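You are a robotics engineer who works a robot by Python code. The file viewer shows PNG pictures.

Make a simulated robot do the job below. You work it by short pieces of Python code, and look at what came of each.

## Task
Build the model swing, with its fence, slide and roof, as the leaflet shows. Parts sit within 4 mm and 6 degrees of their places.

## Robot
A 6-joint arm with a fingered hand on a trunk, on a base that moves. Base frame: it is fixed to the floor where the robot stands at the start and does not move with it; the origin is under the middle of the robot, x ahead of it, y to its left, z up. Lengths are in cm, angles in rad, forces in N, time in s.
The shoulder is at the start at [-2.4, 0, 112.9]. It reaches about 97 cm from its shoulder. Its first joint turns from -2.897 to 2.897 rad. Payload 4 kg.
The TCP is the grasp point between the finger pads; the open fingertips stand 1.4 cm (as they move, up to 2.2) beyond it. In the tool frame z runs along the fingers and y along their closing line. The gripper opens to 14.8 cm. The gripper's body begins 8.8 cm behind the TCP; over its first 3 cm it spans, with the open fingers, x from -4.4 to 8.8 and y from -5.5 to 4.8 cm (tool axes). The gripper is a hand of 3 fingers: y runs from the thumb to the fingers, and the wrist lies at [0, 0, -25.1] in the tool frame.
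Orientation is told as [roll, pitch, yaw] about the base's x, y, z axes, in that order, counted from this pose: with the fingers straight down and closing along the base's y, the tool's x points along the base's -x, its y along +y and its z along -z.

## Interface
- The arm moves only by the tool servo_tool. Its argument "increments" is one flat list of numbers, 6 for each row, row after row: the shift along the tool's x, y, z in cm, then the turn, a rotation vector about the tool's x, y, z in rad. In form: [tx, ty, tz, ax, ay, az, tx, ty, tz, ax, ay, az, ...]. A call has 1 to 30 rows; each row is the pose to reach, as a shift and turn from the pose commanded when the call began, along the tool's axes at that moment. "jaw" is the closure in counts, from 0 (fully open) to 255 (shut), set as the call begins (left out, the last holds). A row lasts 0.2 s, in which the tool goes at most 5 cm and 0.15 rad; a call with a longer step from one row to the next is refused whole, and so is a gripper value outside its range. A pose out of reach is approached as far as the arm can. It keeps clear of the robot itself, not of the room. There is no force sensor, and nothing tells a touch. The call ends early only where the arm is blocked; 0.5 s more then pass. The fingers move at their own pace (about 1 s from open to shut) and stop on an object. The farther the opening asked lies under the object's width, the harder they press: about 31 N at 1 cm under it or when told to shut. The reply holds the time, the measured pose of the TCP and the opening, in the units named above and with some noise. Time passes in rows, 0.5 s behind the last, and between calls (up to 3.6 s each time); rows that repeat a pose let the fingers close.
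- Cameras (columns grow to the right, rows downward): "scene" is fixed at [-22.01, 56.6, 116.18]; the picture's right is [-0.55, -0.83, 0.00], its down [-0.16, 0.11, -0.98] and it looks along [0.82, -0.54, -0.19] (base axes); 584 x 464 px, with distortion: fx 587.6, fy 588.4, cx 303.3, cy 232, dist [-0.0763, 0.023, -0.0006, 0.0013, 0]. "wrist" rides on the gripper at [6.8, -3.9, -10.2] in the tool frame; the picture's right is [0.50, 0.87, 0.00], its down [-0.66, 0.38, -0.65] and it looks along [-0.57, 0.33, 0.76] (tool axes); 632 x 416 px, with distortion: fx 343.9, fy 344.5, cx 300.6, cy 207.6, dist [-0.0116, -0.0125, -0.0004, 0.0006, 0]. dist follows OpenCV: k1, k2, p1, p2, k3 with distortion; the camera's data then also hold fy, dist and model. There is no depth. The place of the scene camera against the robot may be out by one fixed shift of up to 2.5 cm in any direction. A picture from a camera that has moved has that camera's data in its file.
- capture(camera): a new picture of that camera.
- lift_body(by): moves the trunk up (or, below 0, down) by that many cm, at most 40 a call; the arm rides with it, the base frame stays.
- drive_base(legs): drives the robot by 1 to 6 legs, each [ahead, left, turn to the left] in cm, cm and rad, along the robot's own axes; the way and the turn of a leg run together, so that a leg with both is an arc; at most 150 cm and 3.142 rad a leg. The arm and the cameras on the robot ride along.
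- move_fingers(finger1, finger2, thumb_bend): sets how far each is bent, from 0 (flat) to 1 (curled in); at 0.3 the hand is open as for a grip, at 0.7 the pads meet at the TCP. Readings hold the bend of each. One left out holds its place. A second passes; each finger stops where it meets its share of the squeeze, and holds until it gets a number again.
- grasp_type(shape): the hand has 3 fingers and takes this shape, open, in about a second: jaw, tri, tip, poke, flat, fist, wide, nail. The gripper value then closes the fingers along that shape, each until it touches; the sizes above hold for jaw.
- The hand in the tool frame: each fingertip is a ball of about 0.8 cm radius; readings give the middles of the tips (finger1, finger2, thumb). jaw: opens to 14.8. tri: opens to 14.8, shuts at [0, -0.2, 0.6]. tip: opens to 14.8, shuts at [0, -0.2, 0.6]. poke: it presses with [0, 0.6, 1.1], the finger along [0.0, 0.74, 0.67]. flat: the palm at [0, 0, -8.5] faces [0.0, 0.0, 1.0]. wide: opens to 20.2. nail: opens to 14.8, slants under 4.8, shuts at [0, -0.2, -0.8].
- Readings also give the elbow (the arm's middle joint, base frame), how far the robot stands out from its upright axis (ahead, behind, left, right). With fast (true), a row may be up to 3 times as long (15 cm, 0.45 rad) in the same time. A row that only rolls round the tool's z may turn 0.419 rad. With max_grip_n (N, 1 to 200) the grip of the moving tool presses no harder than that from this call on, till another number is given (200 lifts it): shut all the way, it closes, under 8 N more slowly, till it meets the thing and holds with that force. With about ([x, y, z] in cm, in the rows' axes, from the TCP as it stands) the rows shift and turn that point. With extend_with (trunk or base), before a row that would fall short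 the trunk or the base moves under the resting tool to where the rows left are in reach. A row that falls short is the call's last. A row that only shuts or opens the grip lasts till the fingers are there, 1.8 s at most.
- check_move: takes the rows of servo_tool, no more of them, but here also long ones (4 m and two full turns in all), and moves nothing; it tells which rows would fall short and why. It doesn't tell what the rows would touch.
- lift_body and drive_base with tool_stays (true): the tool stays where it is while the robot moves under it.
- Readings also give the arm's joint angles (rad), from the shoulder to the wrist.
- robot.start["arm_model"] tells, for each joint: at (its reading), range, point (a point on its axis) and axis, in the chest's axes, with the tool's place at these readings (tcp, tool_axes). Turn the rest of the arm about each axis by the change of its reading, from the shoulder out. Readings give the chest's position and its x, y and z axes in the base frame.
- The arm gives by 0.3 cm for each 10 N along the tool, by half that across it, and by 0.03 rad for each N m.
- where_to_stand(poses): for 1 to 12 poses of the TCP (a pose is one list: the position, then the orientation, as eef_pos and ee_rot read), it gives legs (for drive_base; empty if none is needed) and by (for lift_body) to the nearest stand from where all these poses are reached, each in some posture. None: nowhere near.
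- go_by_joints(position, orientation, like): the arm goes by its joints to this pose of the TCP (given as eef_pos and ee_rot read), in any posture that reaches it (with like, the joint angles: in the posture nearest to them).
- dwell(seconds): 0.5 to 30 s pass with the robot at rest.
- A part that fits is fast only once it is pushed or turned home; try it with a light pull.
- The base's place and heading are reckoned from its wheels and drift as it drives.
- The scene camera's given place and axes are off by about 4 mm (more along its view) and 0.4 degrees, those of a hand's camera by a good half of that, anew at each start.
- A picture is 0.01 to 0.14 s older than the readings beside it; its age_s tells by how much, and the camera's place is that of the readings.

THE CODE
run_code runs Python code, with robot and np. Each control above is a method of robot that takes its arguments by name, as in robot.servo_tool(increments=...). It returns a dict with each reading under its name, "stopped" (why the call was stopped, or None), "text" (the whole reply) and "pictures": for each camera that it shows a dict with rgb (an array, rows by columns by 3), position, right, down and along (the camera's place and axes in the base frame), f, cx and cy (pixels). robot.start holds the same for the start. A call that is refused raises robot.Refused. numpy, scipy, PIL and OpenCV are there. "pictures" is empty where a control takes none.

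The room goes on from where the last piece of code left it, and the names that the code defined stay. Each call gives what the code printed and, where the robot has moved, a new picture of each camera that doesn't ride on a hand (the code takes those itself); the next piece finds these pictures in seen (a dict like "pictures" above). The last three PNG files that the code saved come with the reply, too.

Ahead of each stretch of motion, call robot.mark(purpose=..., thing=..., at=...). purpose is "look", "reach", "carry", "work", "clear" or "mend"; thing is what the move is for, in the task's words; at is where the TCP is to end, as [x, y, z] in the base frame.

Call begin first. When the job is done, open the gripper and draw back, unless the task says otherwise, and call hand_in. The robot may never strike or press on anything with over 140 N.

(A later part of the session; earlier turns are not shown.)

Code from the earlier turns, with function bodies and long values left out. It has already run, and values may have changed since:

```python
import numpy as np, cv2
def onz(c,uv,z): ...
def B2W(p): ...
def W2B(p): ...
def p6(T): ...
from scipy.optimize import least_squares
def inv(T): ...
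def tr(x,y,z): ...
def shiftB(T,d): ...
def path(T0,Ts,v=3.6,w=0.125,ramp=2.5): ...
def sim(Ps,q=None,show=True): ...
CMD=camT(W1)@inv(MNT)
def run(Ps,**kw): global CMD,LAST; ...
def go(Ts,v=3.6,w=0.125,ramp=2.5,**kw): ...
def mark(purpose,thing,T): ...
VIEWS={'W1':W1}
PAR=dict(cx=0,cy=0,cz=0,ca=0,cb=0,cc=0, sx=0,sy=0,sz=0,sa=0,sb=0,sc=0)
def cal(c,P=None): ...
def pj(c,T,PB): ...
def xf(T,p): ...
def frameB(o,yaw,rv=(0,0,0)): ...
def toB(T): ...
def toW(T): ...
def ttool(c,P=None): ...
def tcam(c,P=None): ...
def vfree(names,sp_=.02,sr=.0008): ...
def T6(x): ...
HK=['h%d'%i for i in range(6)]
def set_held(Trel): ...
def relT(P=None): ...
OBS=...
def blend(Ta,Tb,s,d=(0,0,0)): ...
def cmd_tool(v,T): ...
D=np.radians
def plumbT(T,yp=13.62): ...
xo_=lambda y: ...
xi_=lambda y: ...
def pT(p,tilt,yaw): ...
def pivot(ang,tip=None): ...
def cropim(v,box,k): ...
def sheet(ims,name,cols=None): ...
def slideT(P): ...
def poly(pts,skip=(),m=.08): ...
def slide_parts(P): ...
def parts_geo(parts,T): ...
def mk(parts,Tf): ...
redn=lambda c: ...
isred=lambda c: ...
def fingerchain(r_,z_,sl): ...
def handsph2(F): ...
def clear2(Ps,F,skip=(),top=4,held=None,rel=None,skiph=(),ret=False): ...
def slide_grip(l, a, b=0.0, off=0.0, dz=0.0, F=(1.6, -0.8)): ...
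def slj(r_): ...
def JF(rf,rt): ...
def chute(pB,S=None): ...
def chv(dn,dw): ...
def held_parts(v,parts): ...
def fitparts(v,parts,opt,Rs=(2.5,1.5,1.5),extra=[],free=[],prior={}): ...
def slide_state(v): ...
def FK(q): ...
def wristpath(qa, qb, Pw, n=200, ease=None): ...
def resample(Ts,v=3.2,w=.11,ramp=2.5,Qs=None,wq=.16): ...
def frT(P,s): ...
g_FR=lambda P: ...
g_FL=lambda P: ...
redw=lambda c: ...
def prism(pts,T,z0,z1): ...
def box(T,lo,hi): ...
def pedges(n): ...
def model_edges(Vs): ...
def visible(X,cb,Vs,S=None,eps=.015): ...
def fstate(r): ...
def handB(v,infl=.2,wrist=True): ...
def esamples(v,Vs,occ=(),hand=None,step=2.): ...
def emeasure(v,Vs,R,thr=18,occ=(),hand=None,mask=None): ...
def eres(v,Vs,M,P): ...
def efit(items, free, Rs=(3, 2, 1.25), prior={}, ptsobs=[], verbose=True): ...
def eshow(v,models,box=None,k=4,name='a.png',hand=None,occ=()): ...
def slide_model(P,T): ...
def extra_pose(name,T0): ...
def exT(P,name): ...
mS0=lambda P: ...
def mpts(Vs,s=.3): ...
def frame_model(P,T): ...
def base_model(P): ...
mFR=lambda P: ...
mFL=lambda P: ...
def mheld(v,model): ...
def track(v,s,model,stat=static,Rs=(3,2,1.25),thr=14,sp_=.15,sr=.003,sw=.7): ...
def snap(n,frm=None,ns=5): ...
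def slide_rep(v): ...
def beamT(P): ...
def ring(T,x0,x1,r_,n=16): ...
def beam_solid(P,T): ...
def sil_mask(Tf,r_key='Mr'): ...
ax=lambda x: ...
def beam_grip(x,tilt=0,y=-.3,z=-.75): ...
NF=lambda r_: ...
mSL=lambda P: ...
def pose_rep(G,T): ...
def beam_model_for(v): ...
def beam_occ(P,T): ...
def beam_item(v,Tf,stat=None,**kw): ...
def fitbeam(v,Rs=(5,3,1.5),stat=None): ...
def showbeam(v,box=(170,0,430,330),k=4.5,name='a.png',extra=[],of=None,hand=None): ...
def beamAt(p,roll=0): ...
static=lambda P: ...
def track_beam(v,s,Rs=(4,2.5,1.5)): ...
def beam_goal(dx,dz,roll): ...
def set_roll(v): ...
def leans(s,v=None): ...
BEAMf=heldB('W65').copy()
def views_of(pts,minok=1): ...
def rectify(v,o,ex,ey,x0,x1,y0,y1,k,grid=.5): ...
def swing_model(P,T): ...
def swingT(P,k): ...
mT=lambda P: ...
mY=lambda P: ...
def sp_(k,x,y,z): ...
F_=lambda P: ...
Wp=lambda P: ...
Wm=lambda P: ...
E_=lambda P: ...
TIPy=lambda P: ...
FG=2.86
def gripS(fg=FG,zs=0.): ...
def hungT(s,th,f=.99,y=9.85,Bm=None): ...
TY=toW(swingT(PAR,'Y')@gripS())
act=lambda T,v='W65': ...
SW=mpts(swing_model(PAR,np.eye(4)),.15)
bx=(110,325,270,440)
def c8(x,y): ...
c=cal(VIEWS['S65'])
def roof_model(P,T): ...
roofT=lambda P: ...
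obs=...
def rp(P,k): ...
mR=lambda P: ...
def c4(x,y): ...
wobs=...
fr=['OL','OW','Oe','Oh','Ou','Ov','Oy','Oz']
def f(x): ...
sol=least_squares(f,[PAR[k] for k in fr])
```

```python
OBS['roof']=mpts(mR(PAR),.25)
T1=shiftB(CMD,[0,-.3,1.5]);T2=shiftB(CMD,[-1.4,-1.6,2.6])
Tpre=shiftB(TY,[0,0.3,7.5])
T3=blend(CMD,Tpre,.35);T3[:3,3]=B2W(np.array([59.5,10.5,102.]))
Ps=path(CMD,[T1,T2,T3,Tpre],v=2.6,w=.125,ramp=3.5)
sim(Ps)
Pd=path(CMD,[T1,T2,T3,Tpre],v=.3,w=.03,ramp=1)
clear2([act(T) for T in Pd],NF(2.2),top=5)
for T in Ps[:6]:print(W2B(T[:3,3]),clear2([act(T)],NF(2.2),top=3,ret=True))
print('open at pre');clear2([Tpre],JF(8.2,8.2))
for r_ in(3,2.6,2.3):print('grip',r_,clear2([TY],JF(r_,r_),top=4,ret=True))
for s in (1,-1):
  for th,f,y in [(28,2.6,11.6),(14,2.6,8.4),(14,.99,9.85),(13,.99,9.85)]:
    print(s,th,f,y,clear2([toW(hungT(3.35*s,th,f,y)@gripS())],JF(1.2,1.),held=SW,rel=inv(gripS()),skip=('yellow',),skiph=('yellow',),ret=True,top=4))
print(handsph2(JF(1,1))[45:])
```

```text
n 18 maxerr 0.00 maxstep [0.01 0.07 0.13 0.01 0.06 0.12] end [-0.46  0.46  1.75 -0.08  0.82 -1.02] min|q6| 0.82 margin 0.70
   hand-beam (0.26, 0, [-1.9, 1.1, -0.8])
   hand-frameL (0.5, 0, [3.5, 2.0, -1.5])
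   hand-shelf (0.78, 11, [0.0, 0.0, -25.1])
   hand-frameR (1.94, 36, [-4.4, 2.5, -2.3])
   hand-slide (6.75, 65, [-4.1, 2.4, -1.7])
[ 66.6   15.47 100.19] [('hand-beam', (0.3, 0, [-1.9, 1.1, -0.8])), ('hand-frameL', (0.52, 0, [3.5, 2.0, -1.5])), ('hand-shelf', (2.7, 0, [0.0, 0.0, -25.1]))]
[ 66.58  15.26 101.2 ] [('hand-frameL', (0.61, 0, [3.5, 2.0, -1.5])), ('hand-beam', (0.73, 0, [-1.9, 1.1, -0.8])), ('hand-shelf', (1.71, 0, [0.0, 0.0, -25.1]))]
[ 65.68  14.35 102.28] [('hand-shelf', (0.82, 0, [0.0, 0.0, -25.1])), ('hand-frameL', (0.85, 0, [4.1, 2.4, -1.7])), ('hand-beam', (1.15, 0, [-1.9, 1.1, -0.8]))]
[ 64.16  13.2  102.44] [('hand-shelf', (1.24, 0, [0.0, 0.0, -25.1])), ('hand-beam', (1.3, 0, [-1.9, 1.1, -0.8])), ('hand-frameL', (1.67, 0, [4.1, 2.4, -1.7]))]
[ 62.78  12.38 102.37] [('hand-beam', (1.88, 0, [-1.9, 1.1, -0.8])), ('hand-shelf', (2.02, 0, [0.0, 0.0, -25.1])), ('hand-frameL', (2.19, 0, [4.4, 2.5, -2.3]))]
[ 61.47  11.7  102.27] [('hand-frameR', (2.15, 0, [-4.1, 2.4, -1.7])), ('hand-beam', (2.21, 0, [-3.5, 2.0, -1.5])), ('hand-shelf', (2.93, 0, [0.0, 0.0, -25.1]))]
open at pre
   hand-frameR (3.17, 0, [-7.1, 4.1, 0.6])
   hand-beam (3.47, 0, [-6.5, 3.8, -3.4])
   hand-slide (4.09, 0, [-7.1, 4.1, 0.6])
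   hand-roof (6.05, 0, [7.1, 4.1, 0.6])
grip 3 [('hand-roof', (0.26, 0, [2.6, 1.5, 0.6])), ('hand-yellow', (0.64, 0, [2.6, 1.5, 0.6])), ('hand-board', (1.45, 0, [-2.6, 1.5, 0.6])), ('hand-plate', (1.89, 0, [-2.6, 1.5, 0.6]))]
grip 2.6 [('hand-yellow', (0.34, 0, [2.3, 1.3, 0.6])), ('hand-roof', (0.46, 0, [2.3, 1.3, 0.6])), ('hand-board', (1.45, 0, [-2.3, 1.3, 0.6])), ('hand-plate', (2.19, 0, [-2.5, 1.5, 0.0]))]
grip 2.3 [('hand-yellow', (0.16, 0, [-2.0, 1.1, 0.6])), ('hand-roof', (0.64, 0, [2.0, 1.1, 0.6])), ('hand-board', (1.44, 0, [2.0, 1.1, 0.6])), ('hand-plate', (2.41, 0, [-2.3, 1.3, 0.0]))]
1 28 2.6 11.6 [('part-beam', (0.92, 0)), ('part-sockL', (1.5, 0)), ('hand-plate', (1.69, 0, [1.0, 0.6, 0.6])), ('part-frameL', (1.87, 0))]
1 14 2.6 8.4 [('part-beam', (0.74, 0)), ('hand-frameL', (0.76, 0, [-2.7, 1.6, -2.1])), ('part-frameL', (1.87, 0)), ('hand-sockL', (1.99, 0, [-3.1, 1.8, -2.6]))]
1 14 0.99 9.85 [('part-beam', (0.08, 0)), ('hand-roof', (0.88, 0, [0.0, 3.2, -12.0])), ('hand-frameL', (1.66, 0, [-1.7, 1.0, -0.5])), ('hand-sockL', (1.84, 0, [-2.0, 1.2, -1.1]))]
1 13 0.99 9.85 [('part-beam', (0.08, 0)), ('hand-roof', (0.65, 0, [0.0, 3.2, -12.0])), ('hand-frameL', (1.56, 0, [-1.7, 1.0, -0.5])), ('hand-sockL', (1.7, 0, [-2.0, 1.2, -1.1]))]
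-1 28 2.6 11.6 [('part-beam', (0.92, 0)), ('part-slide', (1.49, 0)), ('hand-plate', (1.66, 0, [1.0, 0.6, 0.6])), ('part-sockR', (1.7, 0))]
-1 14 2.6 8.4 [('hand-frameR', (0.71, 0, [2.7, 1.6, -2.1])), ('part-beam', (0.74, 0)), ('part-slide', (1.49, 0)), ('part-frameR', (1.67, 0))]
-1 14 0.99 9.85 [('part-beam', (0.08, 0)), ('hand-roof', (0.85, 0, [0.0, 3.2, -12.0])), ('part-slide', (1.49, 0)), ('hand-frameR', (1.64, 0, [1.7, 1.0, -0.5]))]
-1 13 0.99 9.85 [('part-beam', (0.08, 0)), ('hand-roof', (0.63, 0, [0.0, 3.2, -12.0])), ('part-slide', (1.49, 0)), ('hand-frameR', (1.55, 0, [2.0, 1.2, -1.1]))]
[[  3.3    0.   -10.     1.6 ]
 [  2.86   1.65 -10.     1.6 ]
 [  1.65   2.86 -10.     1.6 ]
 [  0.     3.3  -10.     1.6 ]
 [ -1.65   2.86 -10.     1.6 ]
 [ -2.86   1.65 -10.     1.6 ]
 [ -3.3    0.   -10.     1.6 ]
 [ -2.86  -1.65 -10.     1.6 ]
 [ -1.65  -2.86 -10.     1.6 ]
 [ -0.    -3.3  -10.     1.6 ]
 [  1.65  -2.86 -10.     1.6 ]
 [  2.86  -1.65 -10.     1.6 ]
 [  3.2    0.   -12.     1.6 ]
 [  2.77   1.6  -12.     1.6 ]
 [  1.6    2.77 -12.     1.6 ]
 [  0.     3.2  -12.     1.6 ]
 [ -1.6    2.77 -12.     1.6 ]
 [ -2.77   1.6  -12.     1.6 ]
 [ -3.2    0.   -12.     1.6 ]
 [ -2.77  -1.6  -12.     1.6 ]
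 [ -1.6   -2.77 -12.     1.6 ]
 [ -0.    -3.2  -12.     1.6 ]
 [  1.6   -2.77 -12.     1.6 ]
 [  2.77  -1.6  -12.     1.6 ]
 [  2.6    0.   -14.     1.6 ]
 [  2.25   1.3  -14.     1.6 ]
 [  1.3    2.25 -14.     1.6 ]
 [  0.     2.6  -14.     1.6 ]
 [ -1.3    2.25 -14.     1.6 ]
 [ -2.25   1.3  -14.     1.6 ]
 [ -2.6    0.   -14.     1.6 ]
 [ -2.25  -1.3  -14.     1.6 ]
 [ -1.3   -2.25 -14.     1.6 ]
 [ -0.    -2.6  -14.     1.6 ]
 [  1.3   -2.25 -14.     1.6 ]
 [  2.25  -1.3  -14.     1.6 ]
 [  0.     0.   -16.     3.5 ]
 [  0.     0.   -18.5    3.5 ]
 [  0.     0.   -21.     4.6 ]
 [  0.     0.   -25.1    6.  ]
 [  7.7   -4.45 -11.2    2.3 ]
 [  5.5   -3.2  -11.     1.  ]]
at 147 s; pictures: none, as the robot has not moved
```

```python
ZS=.3
TY=toW(swingT(PAR,'Y')@gripS(FG,ZS));Tpre=shiftB(TY,[0.2,0.3,7.5])
Ps=path(CMD,[T1,T2,T3,Tpre],v=2.6,w=.125,ramp=3.5)
mark('clear','beam',T2)
r=run([CMD.copy()]*2,jaw=212,max_grip_n=12);print(r['fingertips'])
rr=[f[0] for f in fstate(r)];print(rr)
if min(rr)>1.9:
    mark('reach','yellow swing',TY)
    r=run(Ps)
    v,s=snap(66)
    sheet([cropim(v,(0,0,632,416),2)],'a.png');sheet([cropim(s,(0,180,300,440),4)],'b.png')
```

```text
t 147.7 stop None posB [66.28 15.46 99.71] err [-0.27 -0.04 -0.14] rot [-0.001, -0.003, 0.002] w 2.51 bend [0.68, 0.68, 0.56] q [-0.524, 0.838, 0.0, 0.925, -0.079, 1.271, 0.529]
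[[1.75, 1.04, -0.75], [-1.81, 1.13, -0.75], [-0.02, -2.19, -0.86]]
[np.float64(2.035544456622768), np.float64(2.132505980849834), np.float64(2.19)]
t 151.8 stop None posB [54.19  5.23 96.32] err [-0.35 -0.04 -0.04] rot [0.001, -0.0, -0.001] w 2.51 bend [0.68, 0.68, 0.57] q [-0.454, 0.459, 0.0, 1.747, -0.077, 0.822, -1.026]
W66 tool-cmd [ 0.12 -0.02  0.12] [0.0011, 0.0005, 0.0004] sd [0. 0. 0.]
at 152 s; pictures: scene, a.png, b.png
```

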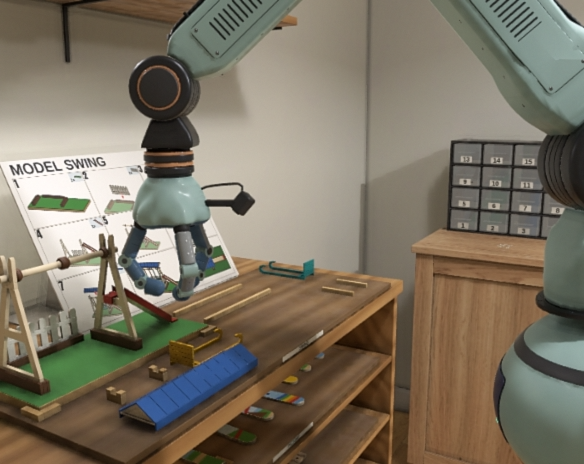

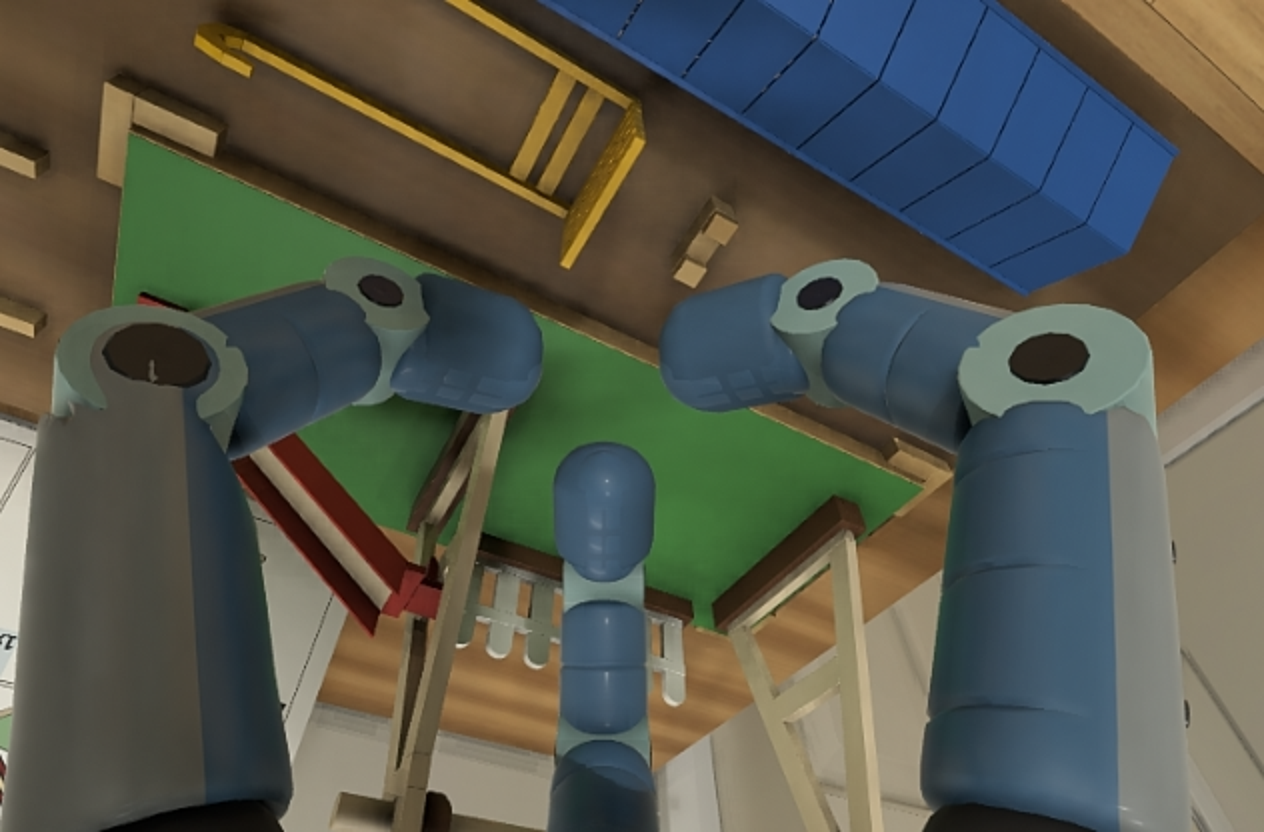

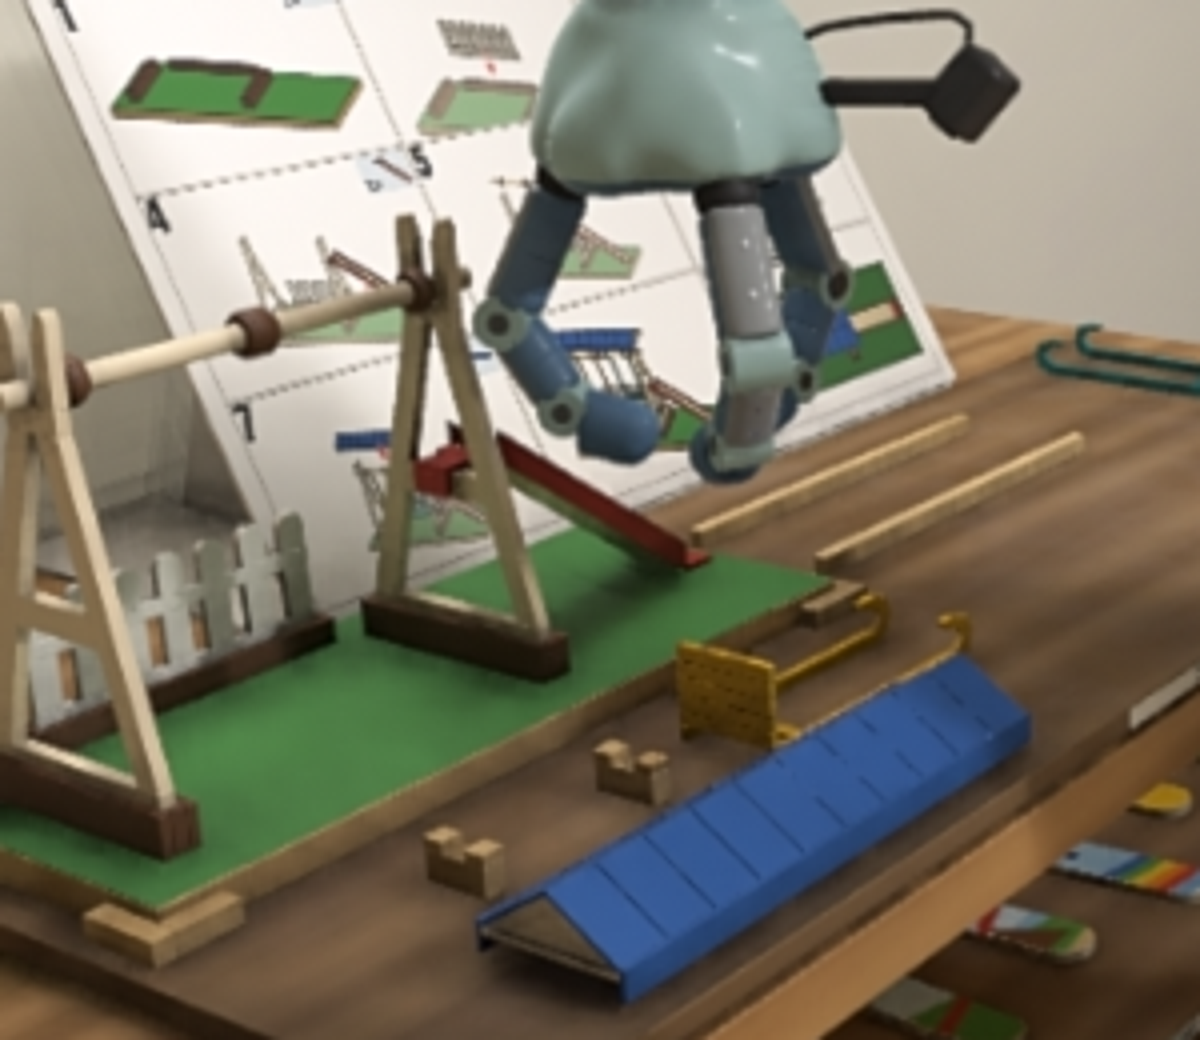

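```python
v,s='W66','S66'
fr,pr=vfree([v],.2,.004)
efit([(v,static,dict(thr=14)),(v,mR,dict(thr=14)),(v,mY,dict(thr=14))],fr,Rs=(4,2.5,1.5),prior=pr);print(np.round([PAR[k] for k in fr],3))
old={k:PAR[k] for k in('Yu','Yv','Yy')}
efit([(v,mY,dict(thr=14)),('W65',mY,dict(thr=14)),(s,mY,dict(thr=14,occ=mR,hand=v,w=.7))],['Yu','Yv','Yy'],Rs=(1.5,1.25));print(old,{k:PAR[k] for k in old})
mB=lambda P:beam_solid(P,BEAMf)
sheet([eshow(v,[mY,mR,static,mB],(0,0,632,416),2.2,None)],'a.png')
sheet([eshow(v,[mY],(85,0,150,55),10,None),cropim(v,(85,0,150,55),10)],'b.png')
sheet([eshow(s,[static,mB],(0,225,135,300),9,None,hand=v)],'c.png')
```

```text
[('W66', 2024, 0.31), ('W66', 443, 0.48), ('W66', 787, 0.19)]
[ 0.17 -0.21 -0.01 -0.01 -0.    0.  ]
[('W66', 765, 0.17), ('W65', 240, 0.17), ('S66', 220, 0.44)]
{'Yu': 54.045876877875855, 'Yv': 5.127692762314078, 'Yy': -1.6183397005275957} {'Yu': 54.04167705318367, 'Yv': 5.117269423141533, 'Yy': -1.6176737414244422}
at 152 s; pictures: a.png, b.png, c.png
```

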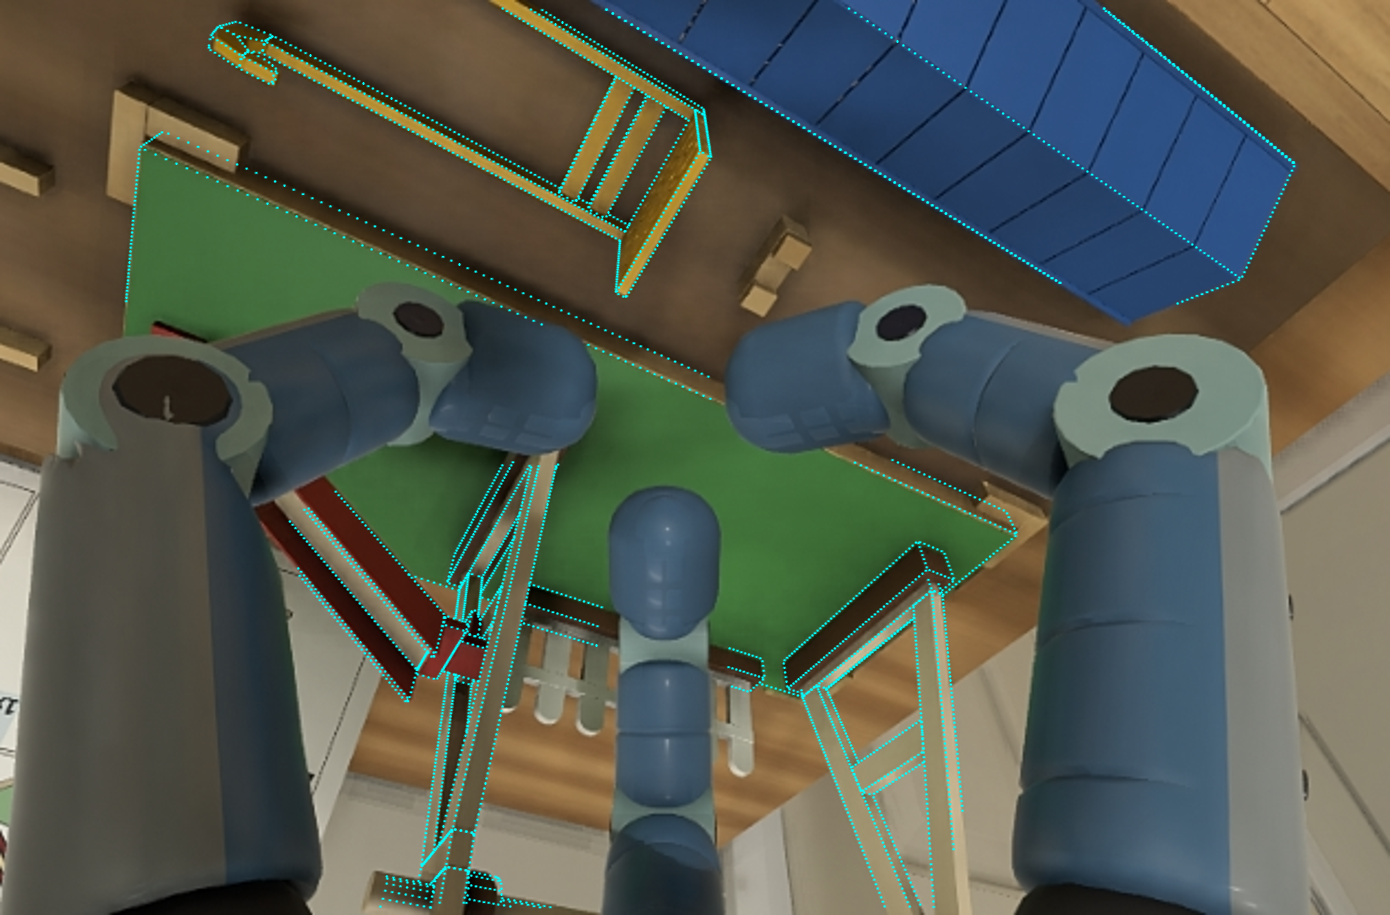

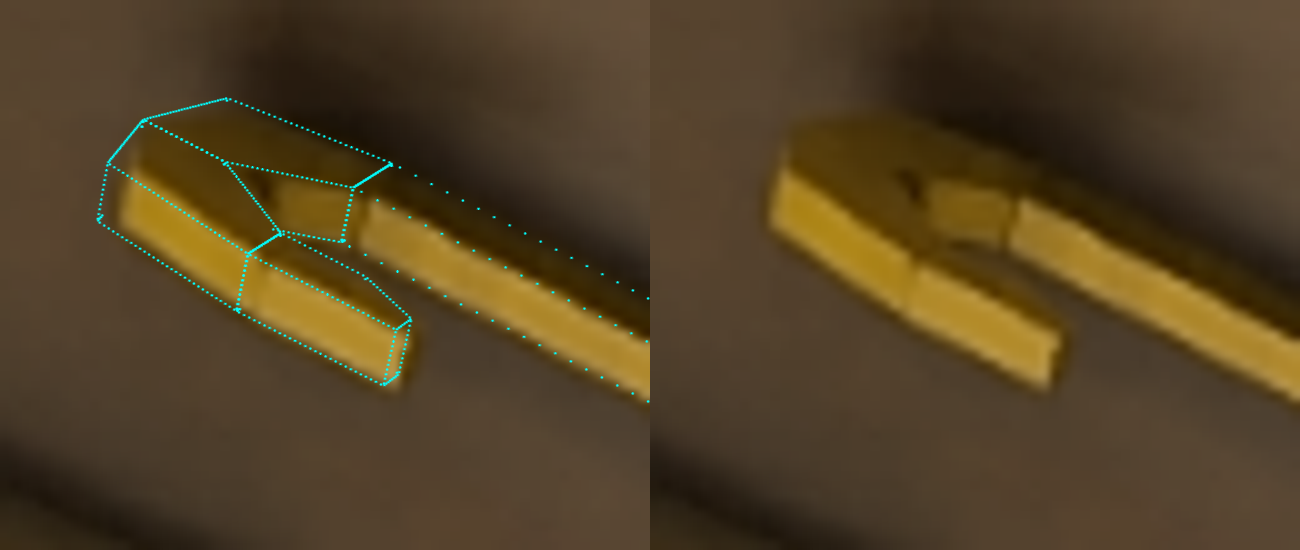

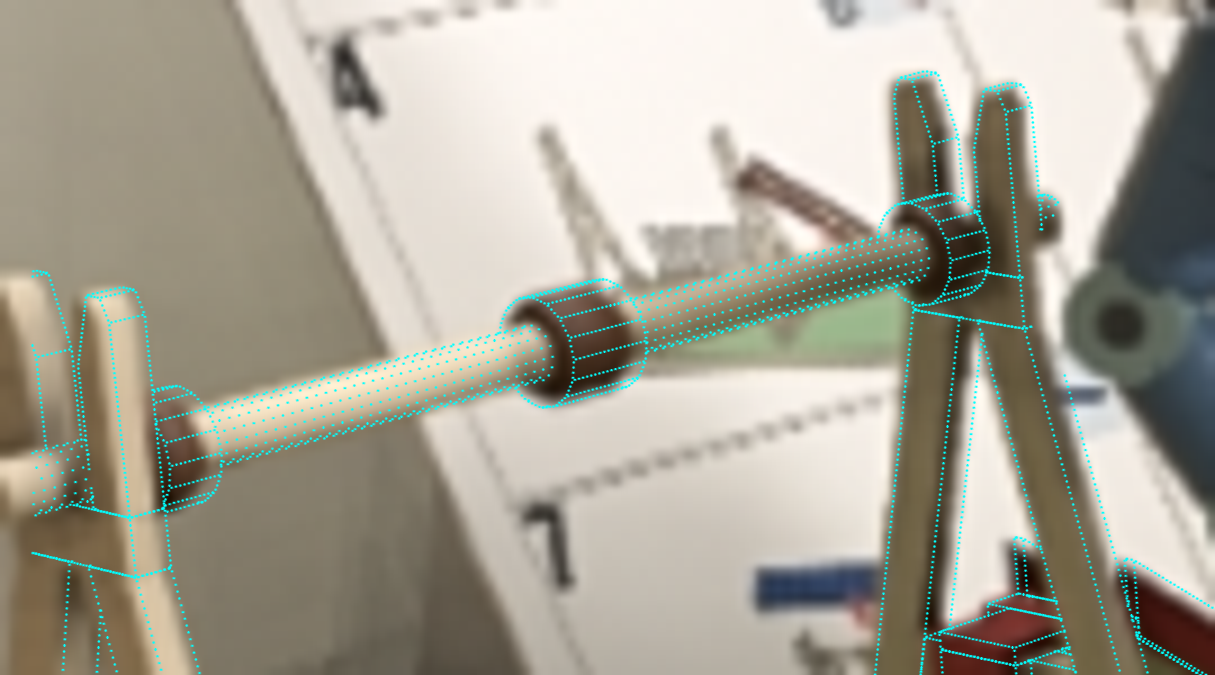

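```python
efit([(v,mY,dict(thr=12))],['Ky','Ktip'],Rs=(2,1.5,1.25));print(PAR['Ky'],PAR['Ktip'])
kb=extra_pose('bm',BEAMf);mB=lambda P:beam_solid(P,exT(P,'bm'))
TY=toW(swingT(PAR,'Y')@gripS(FG,ZS))
Tc=cmd_tool(v,TY);print(W2B(Tc[:3,3]),W2B(TY[:3,3]))
mark('reach','yellow swing',TY)
r=robot.grasp_type(shape='jaw');LAST=r;print(r['fingertips'])
Ps=path(CMD,[shiftB(Tc,[0.05,0,2.5]),Tc],v=1.2,w=.05,ramp=2.5);print(len(Ps))
r=run(Ps,jaw=186,max_grip_n=12);print(r['fingertips'])
v,s=snap(67,'W66')
sheet([eshow(v,[mY,mR],(0,0,632,416),2.2,None)],'a.png');sheet([cropim(s,(130,280,270,400),7)],'b.png')
```

```text
[('W66', 809, 0.17)]
9.83422179256941 9.207548842001378
[54.58  5.06 88.97] [54.33  4.96 88.86]
[[7.0, 4.11, 0.61], [-7.03, 4.11, 0.63], [-0.01, -8.01, 0.67]]
9
t 155.0 stop None posB [54.52  5.06 89.05] err [-0.07 -0.    0.08] rot [0.002, -0.004, -0.004] w 4.16 bend [0.61, 0.61, 0.58] q [-0.443, 0.588, 0.0, 1.768, -0.103, 0.672, -1.014]
[[2.12, 1.21, 0.51], [-2.14, 1.16, 0.5], [0.04, -2.93, 0.53]]
W67 tool-cmd [ 0.03 -0.05 -0.06] [0.0023, -0.0044, -0.003] sd [0. 0. 0.]
at 155 s; pictures: scene, a.png, b.png
```

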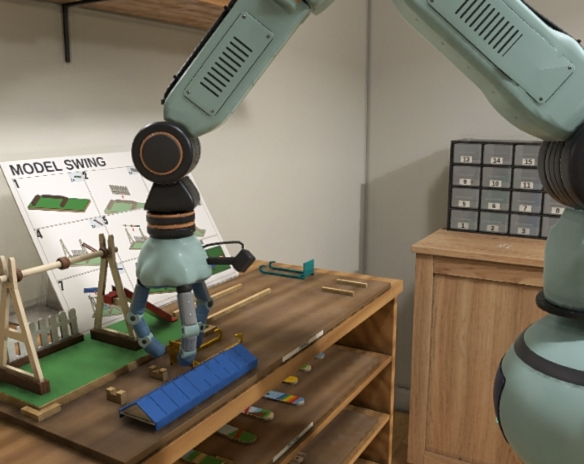

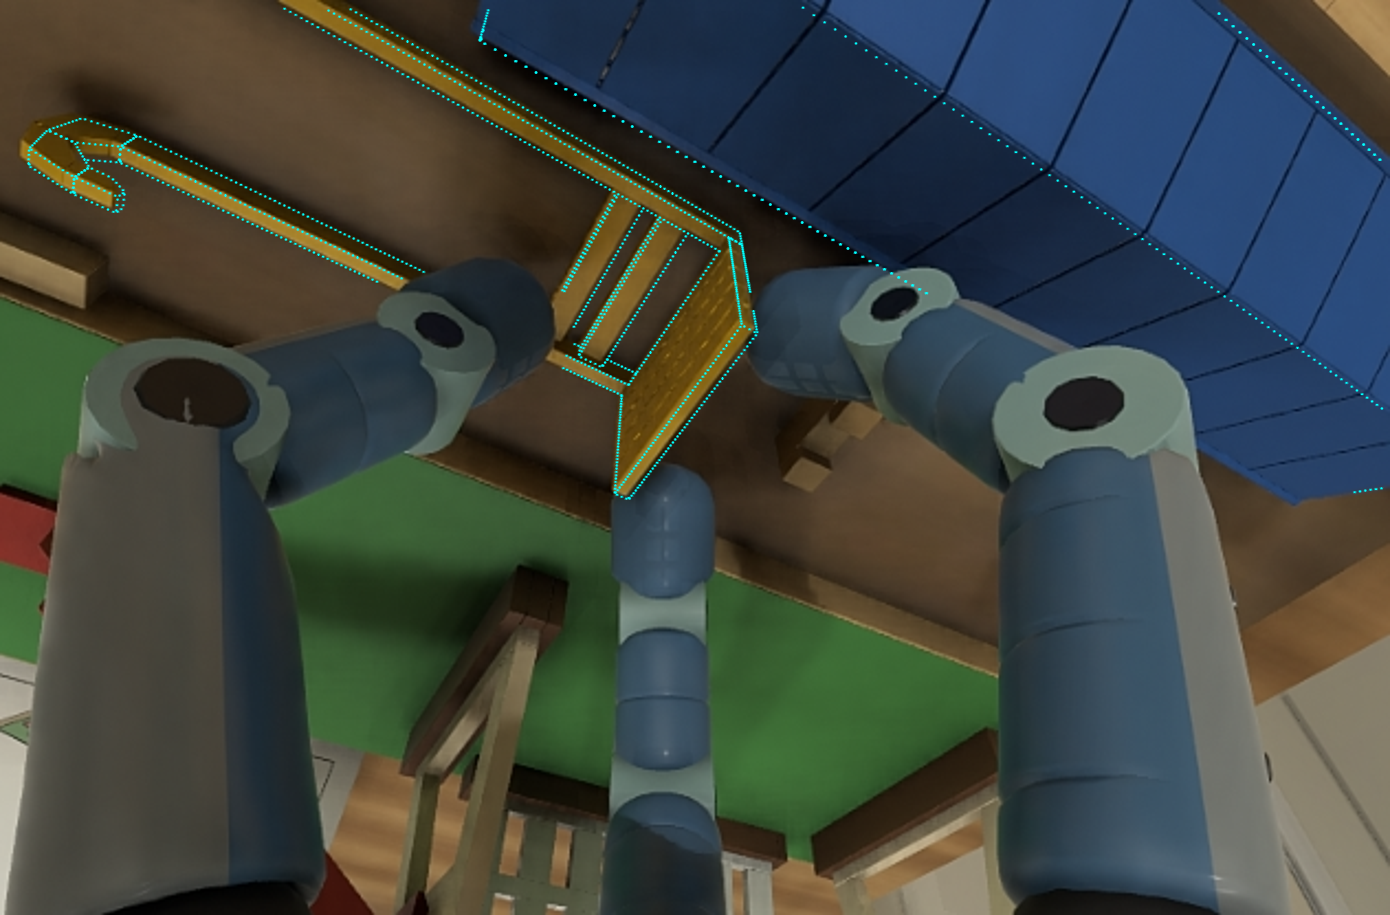

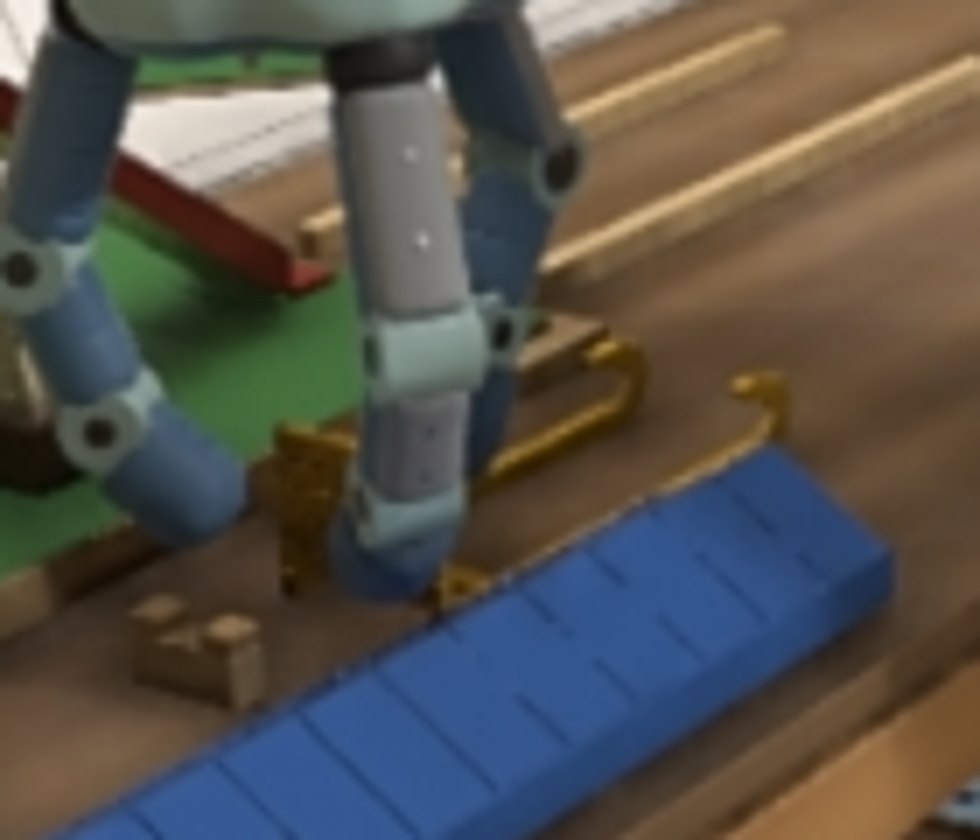

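```python
fr,pr=vfree([v],.2,.004)
efit([(v,static,dict(thr=14)),(v,mR,dict(thr=14)),(v,mY,dict(thr=12))],fr,Rs=(4,2.5,1.5),prior=pr);print(np.round([PAR[k] for k in fr],3).tolist())
fr,pr=vfree(['W66',v],.2,.004)
kd=['KW','Krt','Krf','Ky','Kg','Kt','Kf','Ktip','Kh','Ks0','Ks1','Ks2','Ks3']
old={k:PAR[k] for k in kd};pr.update({k:(PAR[k],.02) for k in kd})
efit([(w,m,dict(thr=12)) for w in('W66',v) for m in(static,mR,mY)],fr+kd+['Yu','Yv','Yy','Yz','Ou','Ov','Oy','Oh','OW','OL'],Rs=(2,1.5),prior=pr)
print({k:(round(old[k],2),round(PAR[k],2)) for k in kd},[round(PAR[k],3) for k in ['Yu','Yv','Yy','Yz','Ou','Ov','Oy','Oh','OW','OL']])
pose_rep(gripS(FG,ZS),inv(swingT(PAR,'Y'))@toB(ttool(VIEWS[v])))
sheet([eshow(v,[mY],(0,40,80,110),8,None),cropim(v,(0,40,80,110),8),eshow(v,[mY],(240,70,360,240),4,None)],'b.png')
```

```text
[('W67', 1025, 0.24), ('W67', 235, 0.53), ('W67', 1093, 0.19)]
[0.065, -0.053, 0.088, -0.003, -0.001, 0.003]
[('W66', 2141, 0.24), ('W66', 435, 0.12), ('W66', 818, 0.14), ('W67', 1086, 0.24), ('W67', 234, 0.12), ('W67', 1100, 0.15)]
{'KW': (3.99, 3.99), 'Krt': (0.3, 0.29), 'Krf': (0.53, 0.52), 'Ky': (9.83, 9.87), 'Kg': (0.92, 0.94), 'Kt': (0.28, 0.27), 'Kf': (3.46, 3.39), 'Ktip': (9.21, 9.2), 'Kh': (0.4, 0.38), 'Ks0': (0.9, 0.93), 'Ks1': (1.43, 1.41), 'Ks2': (1.81, 1.82), 'Ks3': (2.31, 2.32)} [54.031, 5.085, -1.614, 86.049, 48.349, 9.602, 1.552, 2.334, 5.432, 19.23]
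offset [-0.15  0.01 -0.1 ] rot [ 0.4  0.  -0.2]
at 155 s; pictures: b.png
```

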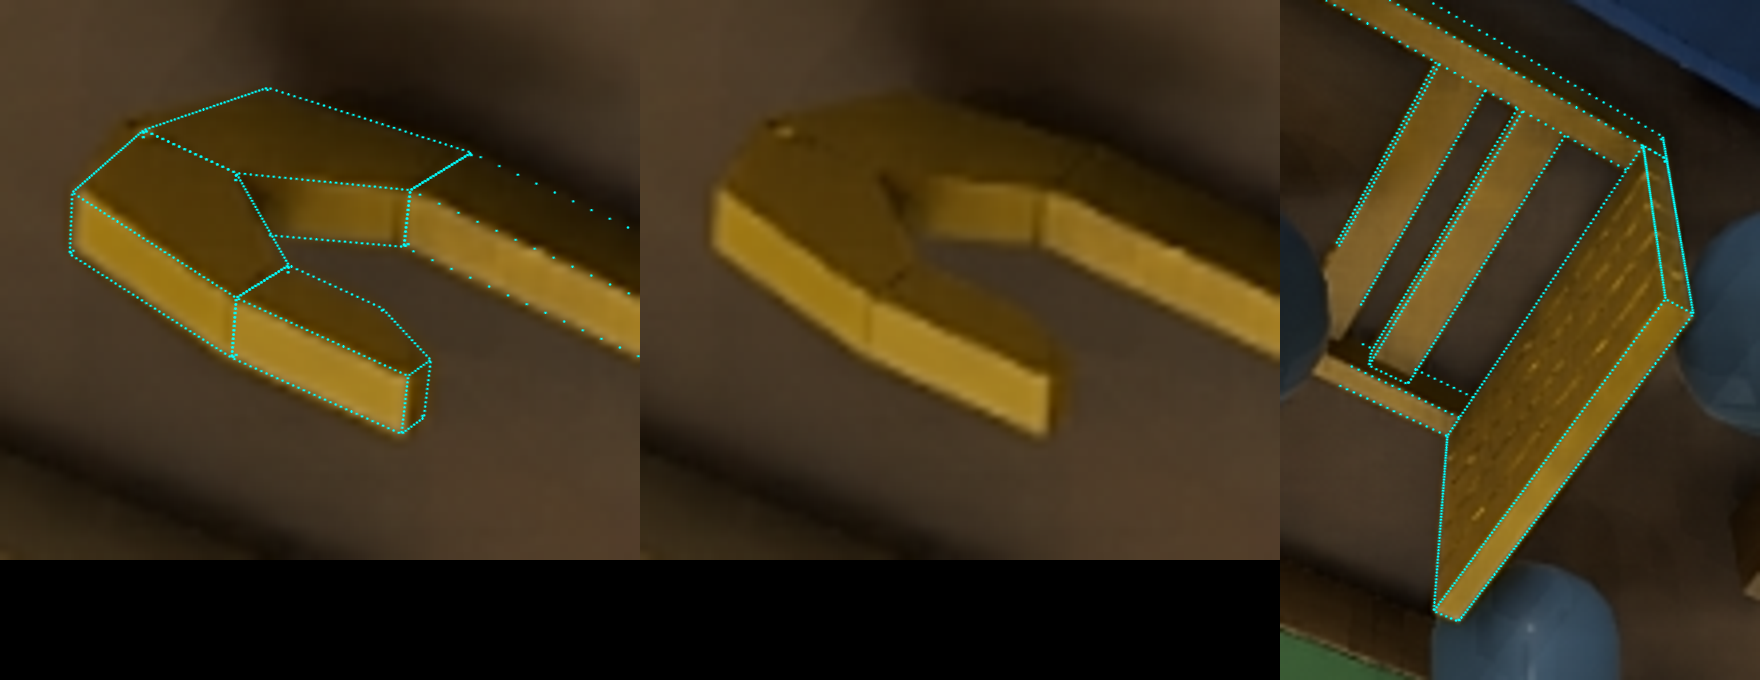

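```python
r=robot.move_fingers(finger1=.672,finger2=.672,thumb_bend=.77);LAST=r;print(r['bend'],r['fingertips'],r['width'])
Tl=shiftB(CMD,[0,0,3.])
mark('carry','yellow swing',toW(hungT(3.35,14)@gripS(FG,ZS)))
r=go(Tl,v=1.2,ramp=2);print(r['fingertips'])
v,s=snap(68,'W67')
set_held(inv(toB(ttool(VIEWS['W67'])))@swingT(PAR,'Y'))
mh=mheld(v,swing_model)
sheet([eshow(v,[mh],(0,0,632,416),2.2,None)],'a.png');sheet([cropim(s,(130,260,270,390),7)],'b.png')
```

```text
[0.66, 0.66, 0.69] [[1.2, 0.91, 0.62], [-1.18, 0.88, 0.76], [0.03, -0.48, 0.32]] 0.42
t 157.6 stop None posB [54.35  5.07 92.06] err [-0.23  0.01  0.09] rot [0.002, -0.004, -0.004] w 0.32 bend [0.66, 0.66, 0.71] q [-0.447, 0.534, 0.0, 1.766, -0.096, 0.73, -1.019]
[[1.22, 0.81, 0.71], [-1.14, 0.8, 0.7], [0.08, -0.45, 0.4]]
W68 tool-cmd [0.14 0.01 0.04] [0.0022, -0.0037, -0.0046] sd [0. 0. 0.]
at 158 s; pictures: scene, a.png, b.png
```

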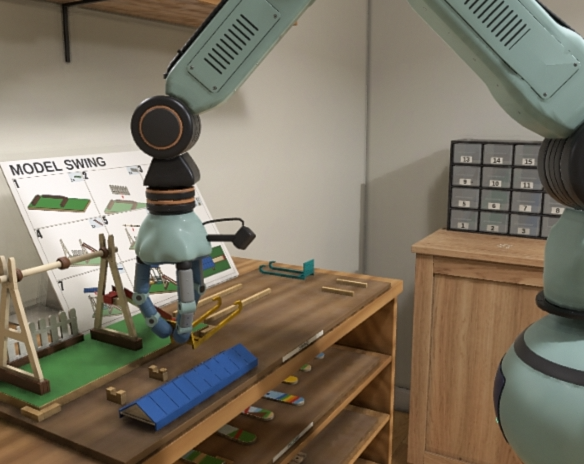

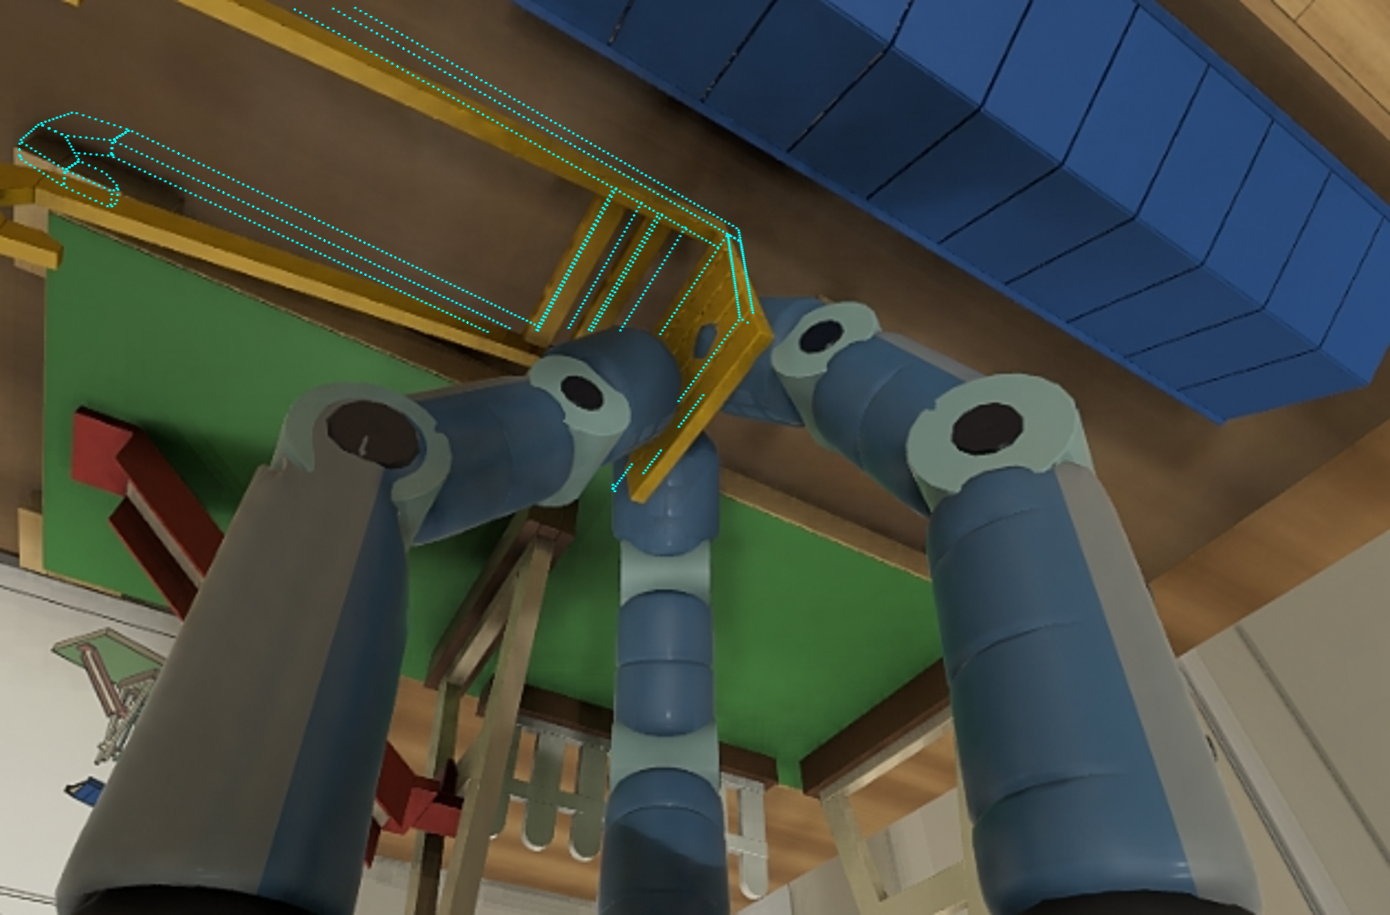

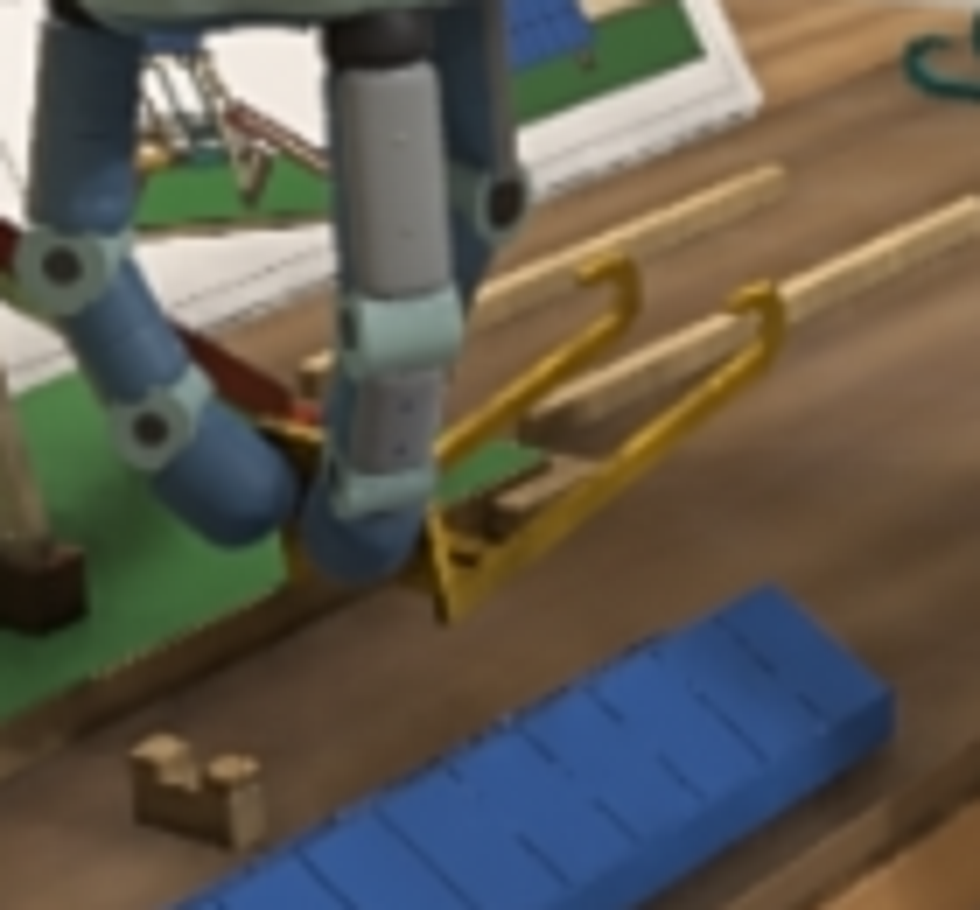

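```python
def fit_held(v,model,inits,stat=None,Rs=(4,2.5,1.5),thr=12):
    base=relT();best=[]
    for Dm in inits:
        set_held(Dm@base);mh=mheld(v,model)
        Ms=efit([(v,mh,dict(thr=thr,**({'occ':stat} if stat else {})))],HK,Rs=Rs,verbose=False)
        e=np.abs(eres(v,mh(PAR),Ms[0],PAR));best.append((int((e<.5).sum()),relT()))
    best.sort(key=lambda x:-x[0]);print([b[0] for b in best]);set_held(best[0][1])
rot_about=lambda p,rv,d=(0,0,0):tr(*(np.array(p)+d))@T6(np.r_[0,0,0,rv])@tr(*(-np.array(p)))
fit_held(v,swing_model,[rot_about([0,0,.55],[D(a),0,0],(0,dy,0)) for a in(7,9,11,13) for dy in(.1,.25)])
mh=track(v,s,swing_model,stat=lambda P:static(P)+mR(P),Rs=(2,1.5,1.25),thr=12)
pose_rep(gripS(FG,ZS),inv(relT()))
sheet([eshow(v,[mh],(0,0,420,260),3.2,None)],'a.png');sheet([eshow(s,[mh],(130,270,270,370),8,None,hand=v)],'b.png')
```

```text
[718, 701, 701, 699, 680, 441, 287, 160]
[('W68', 899, 0.17)]
[('W68', 894, 0.17), ('W68', 1713, 0.2), ('S68', 222, 0.3)]
W68 delta [0.001, -0.242, -0.0, -0.006, 0.002, -0.001]
offset [-0.15 -0.23  0.  ] rot [-10.9   0.1  -0.2]
at 158 s; pictures: a.png, b.png
```

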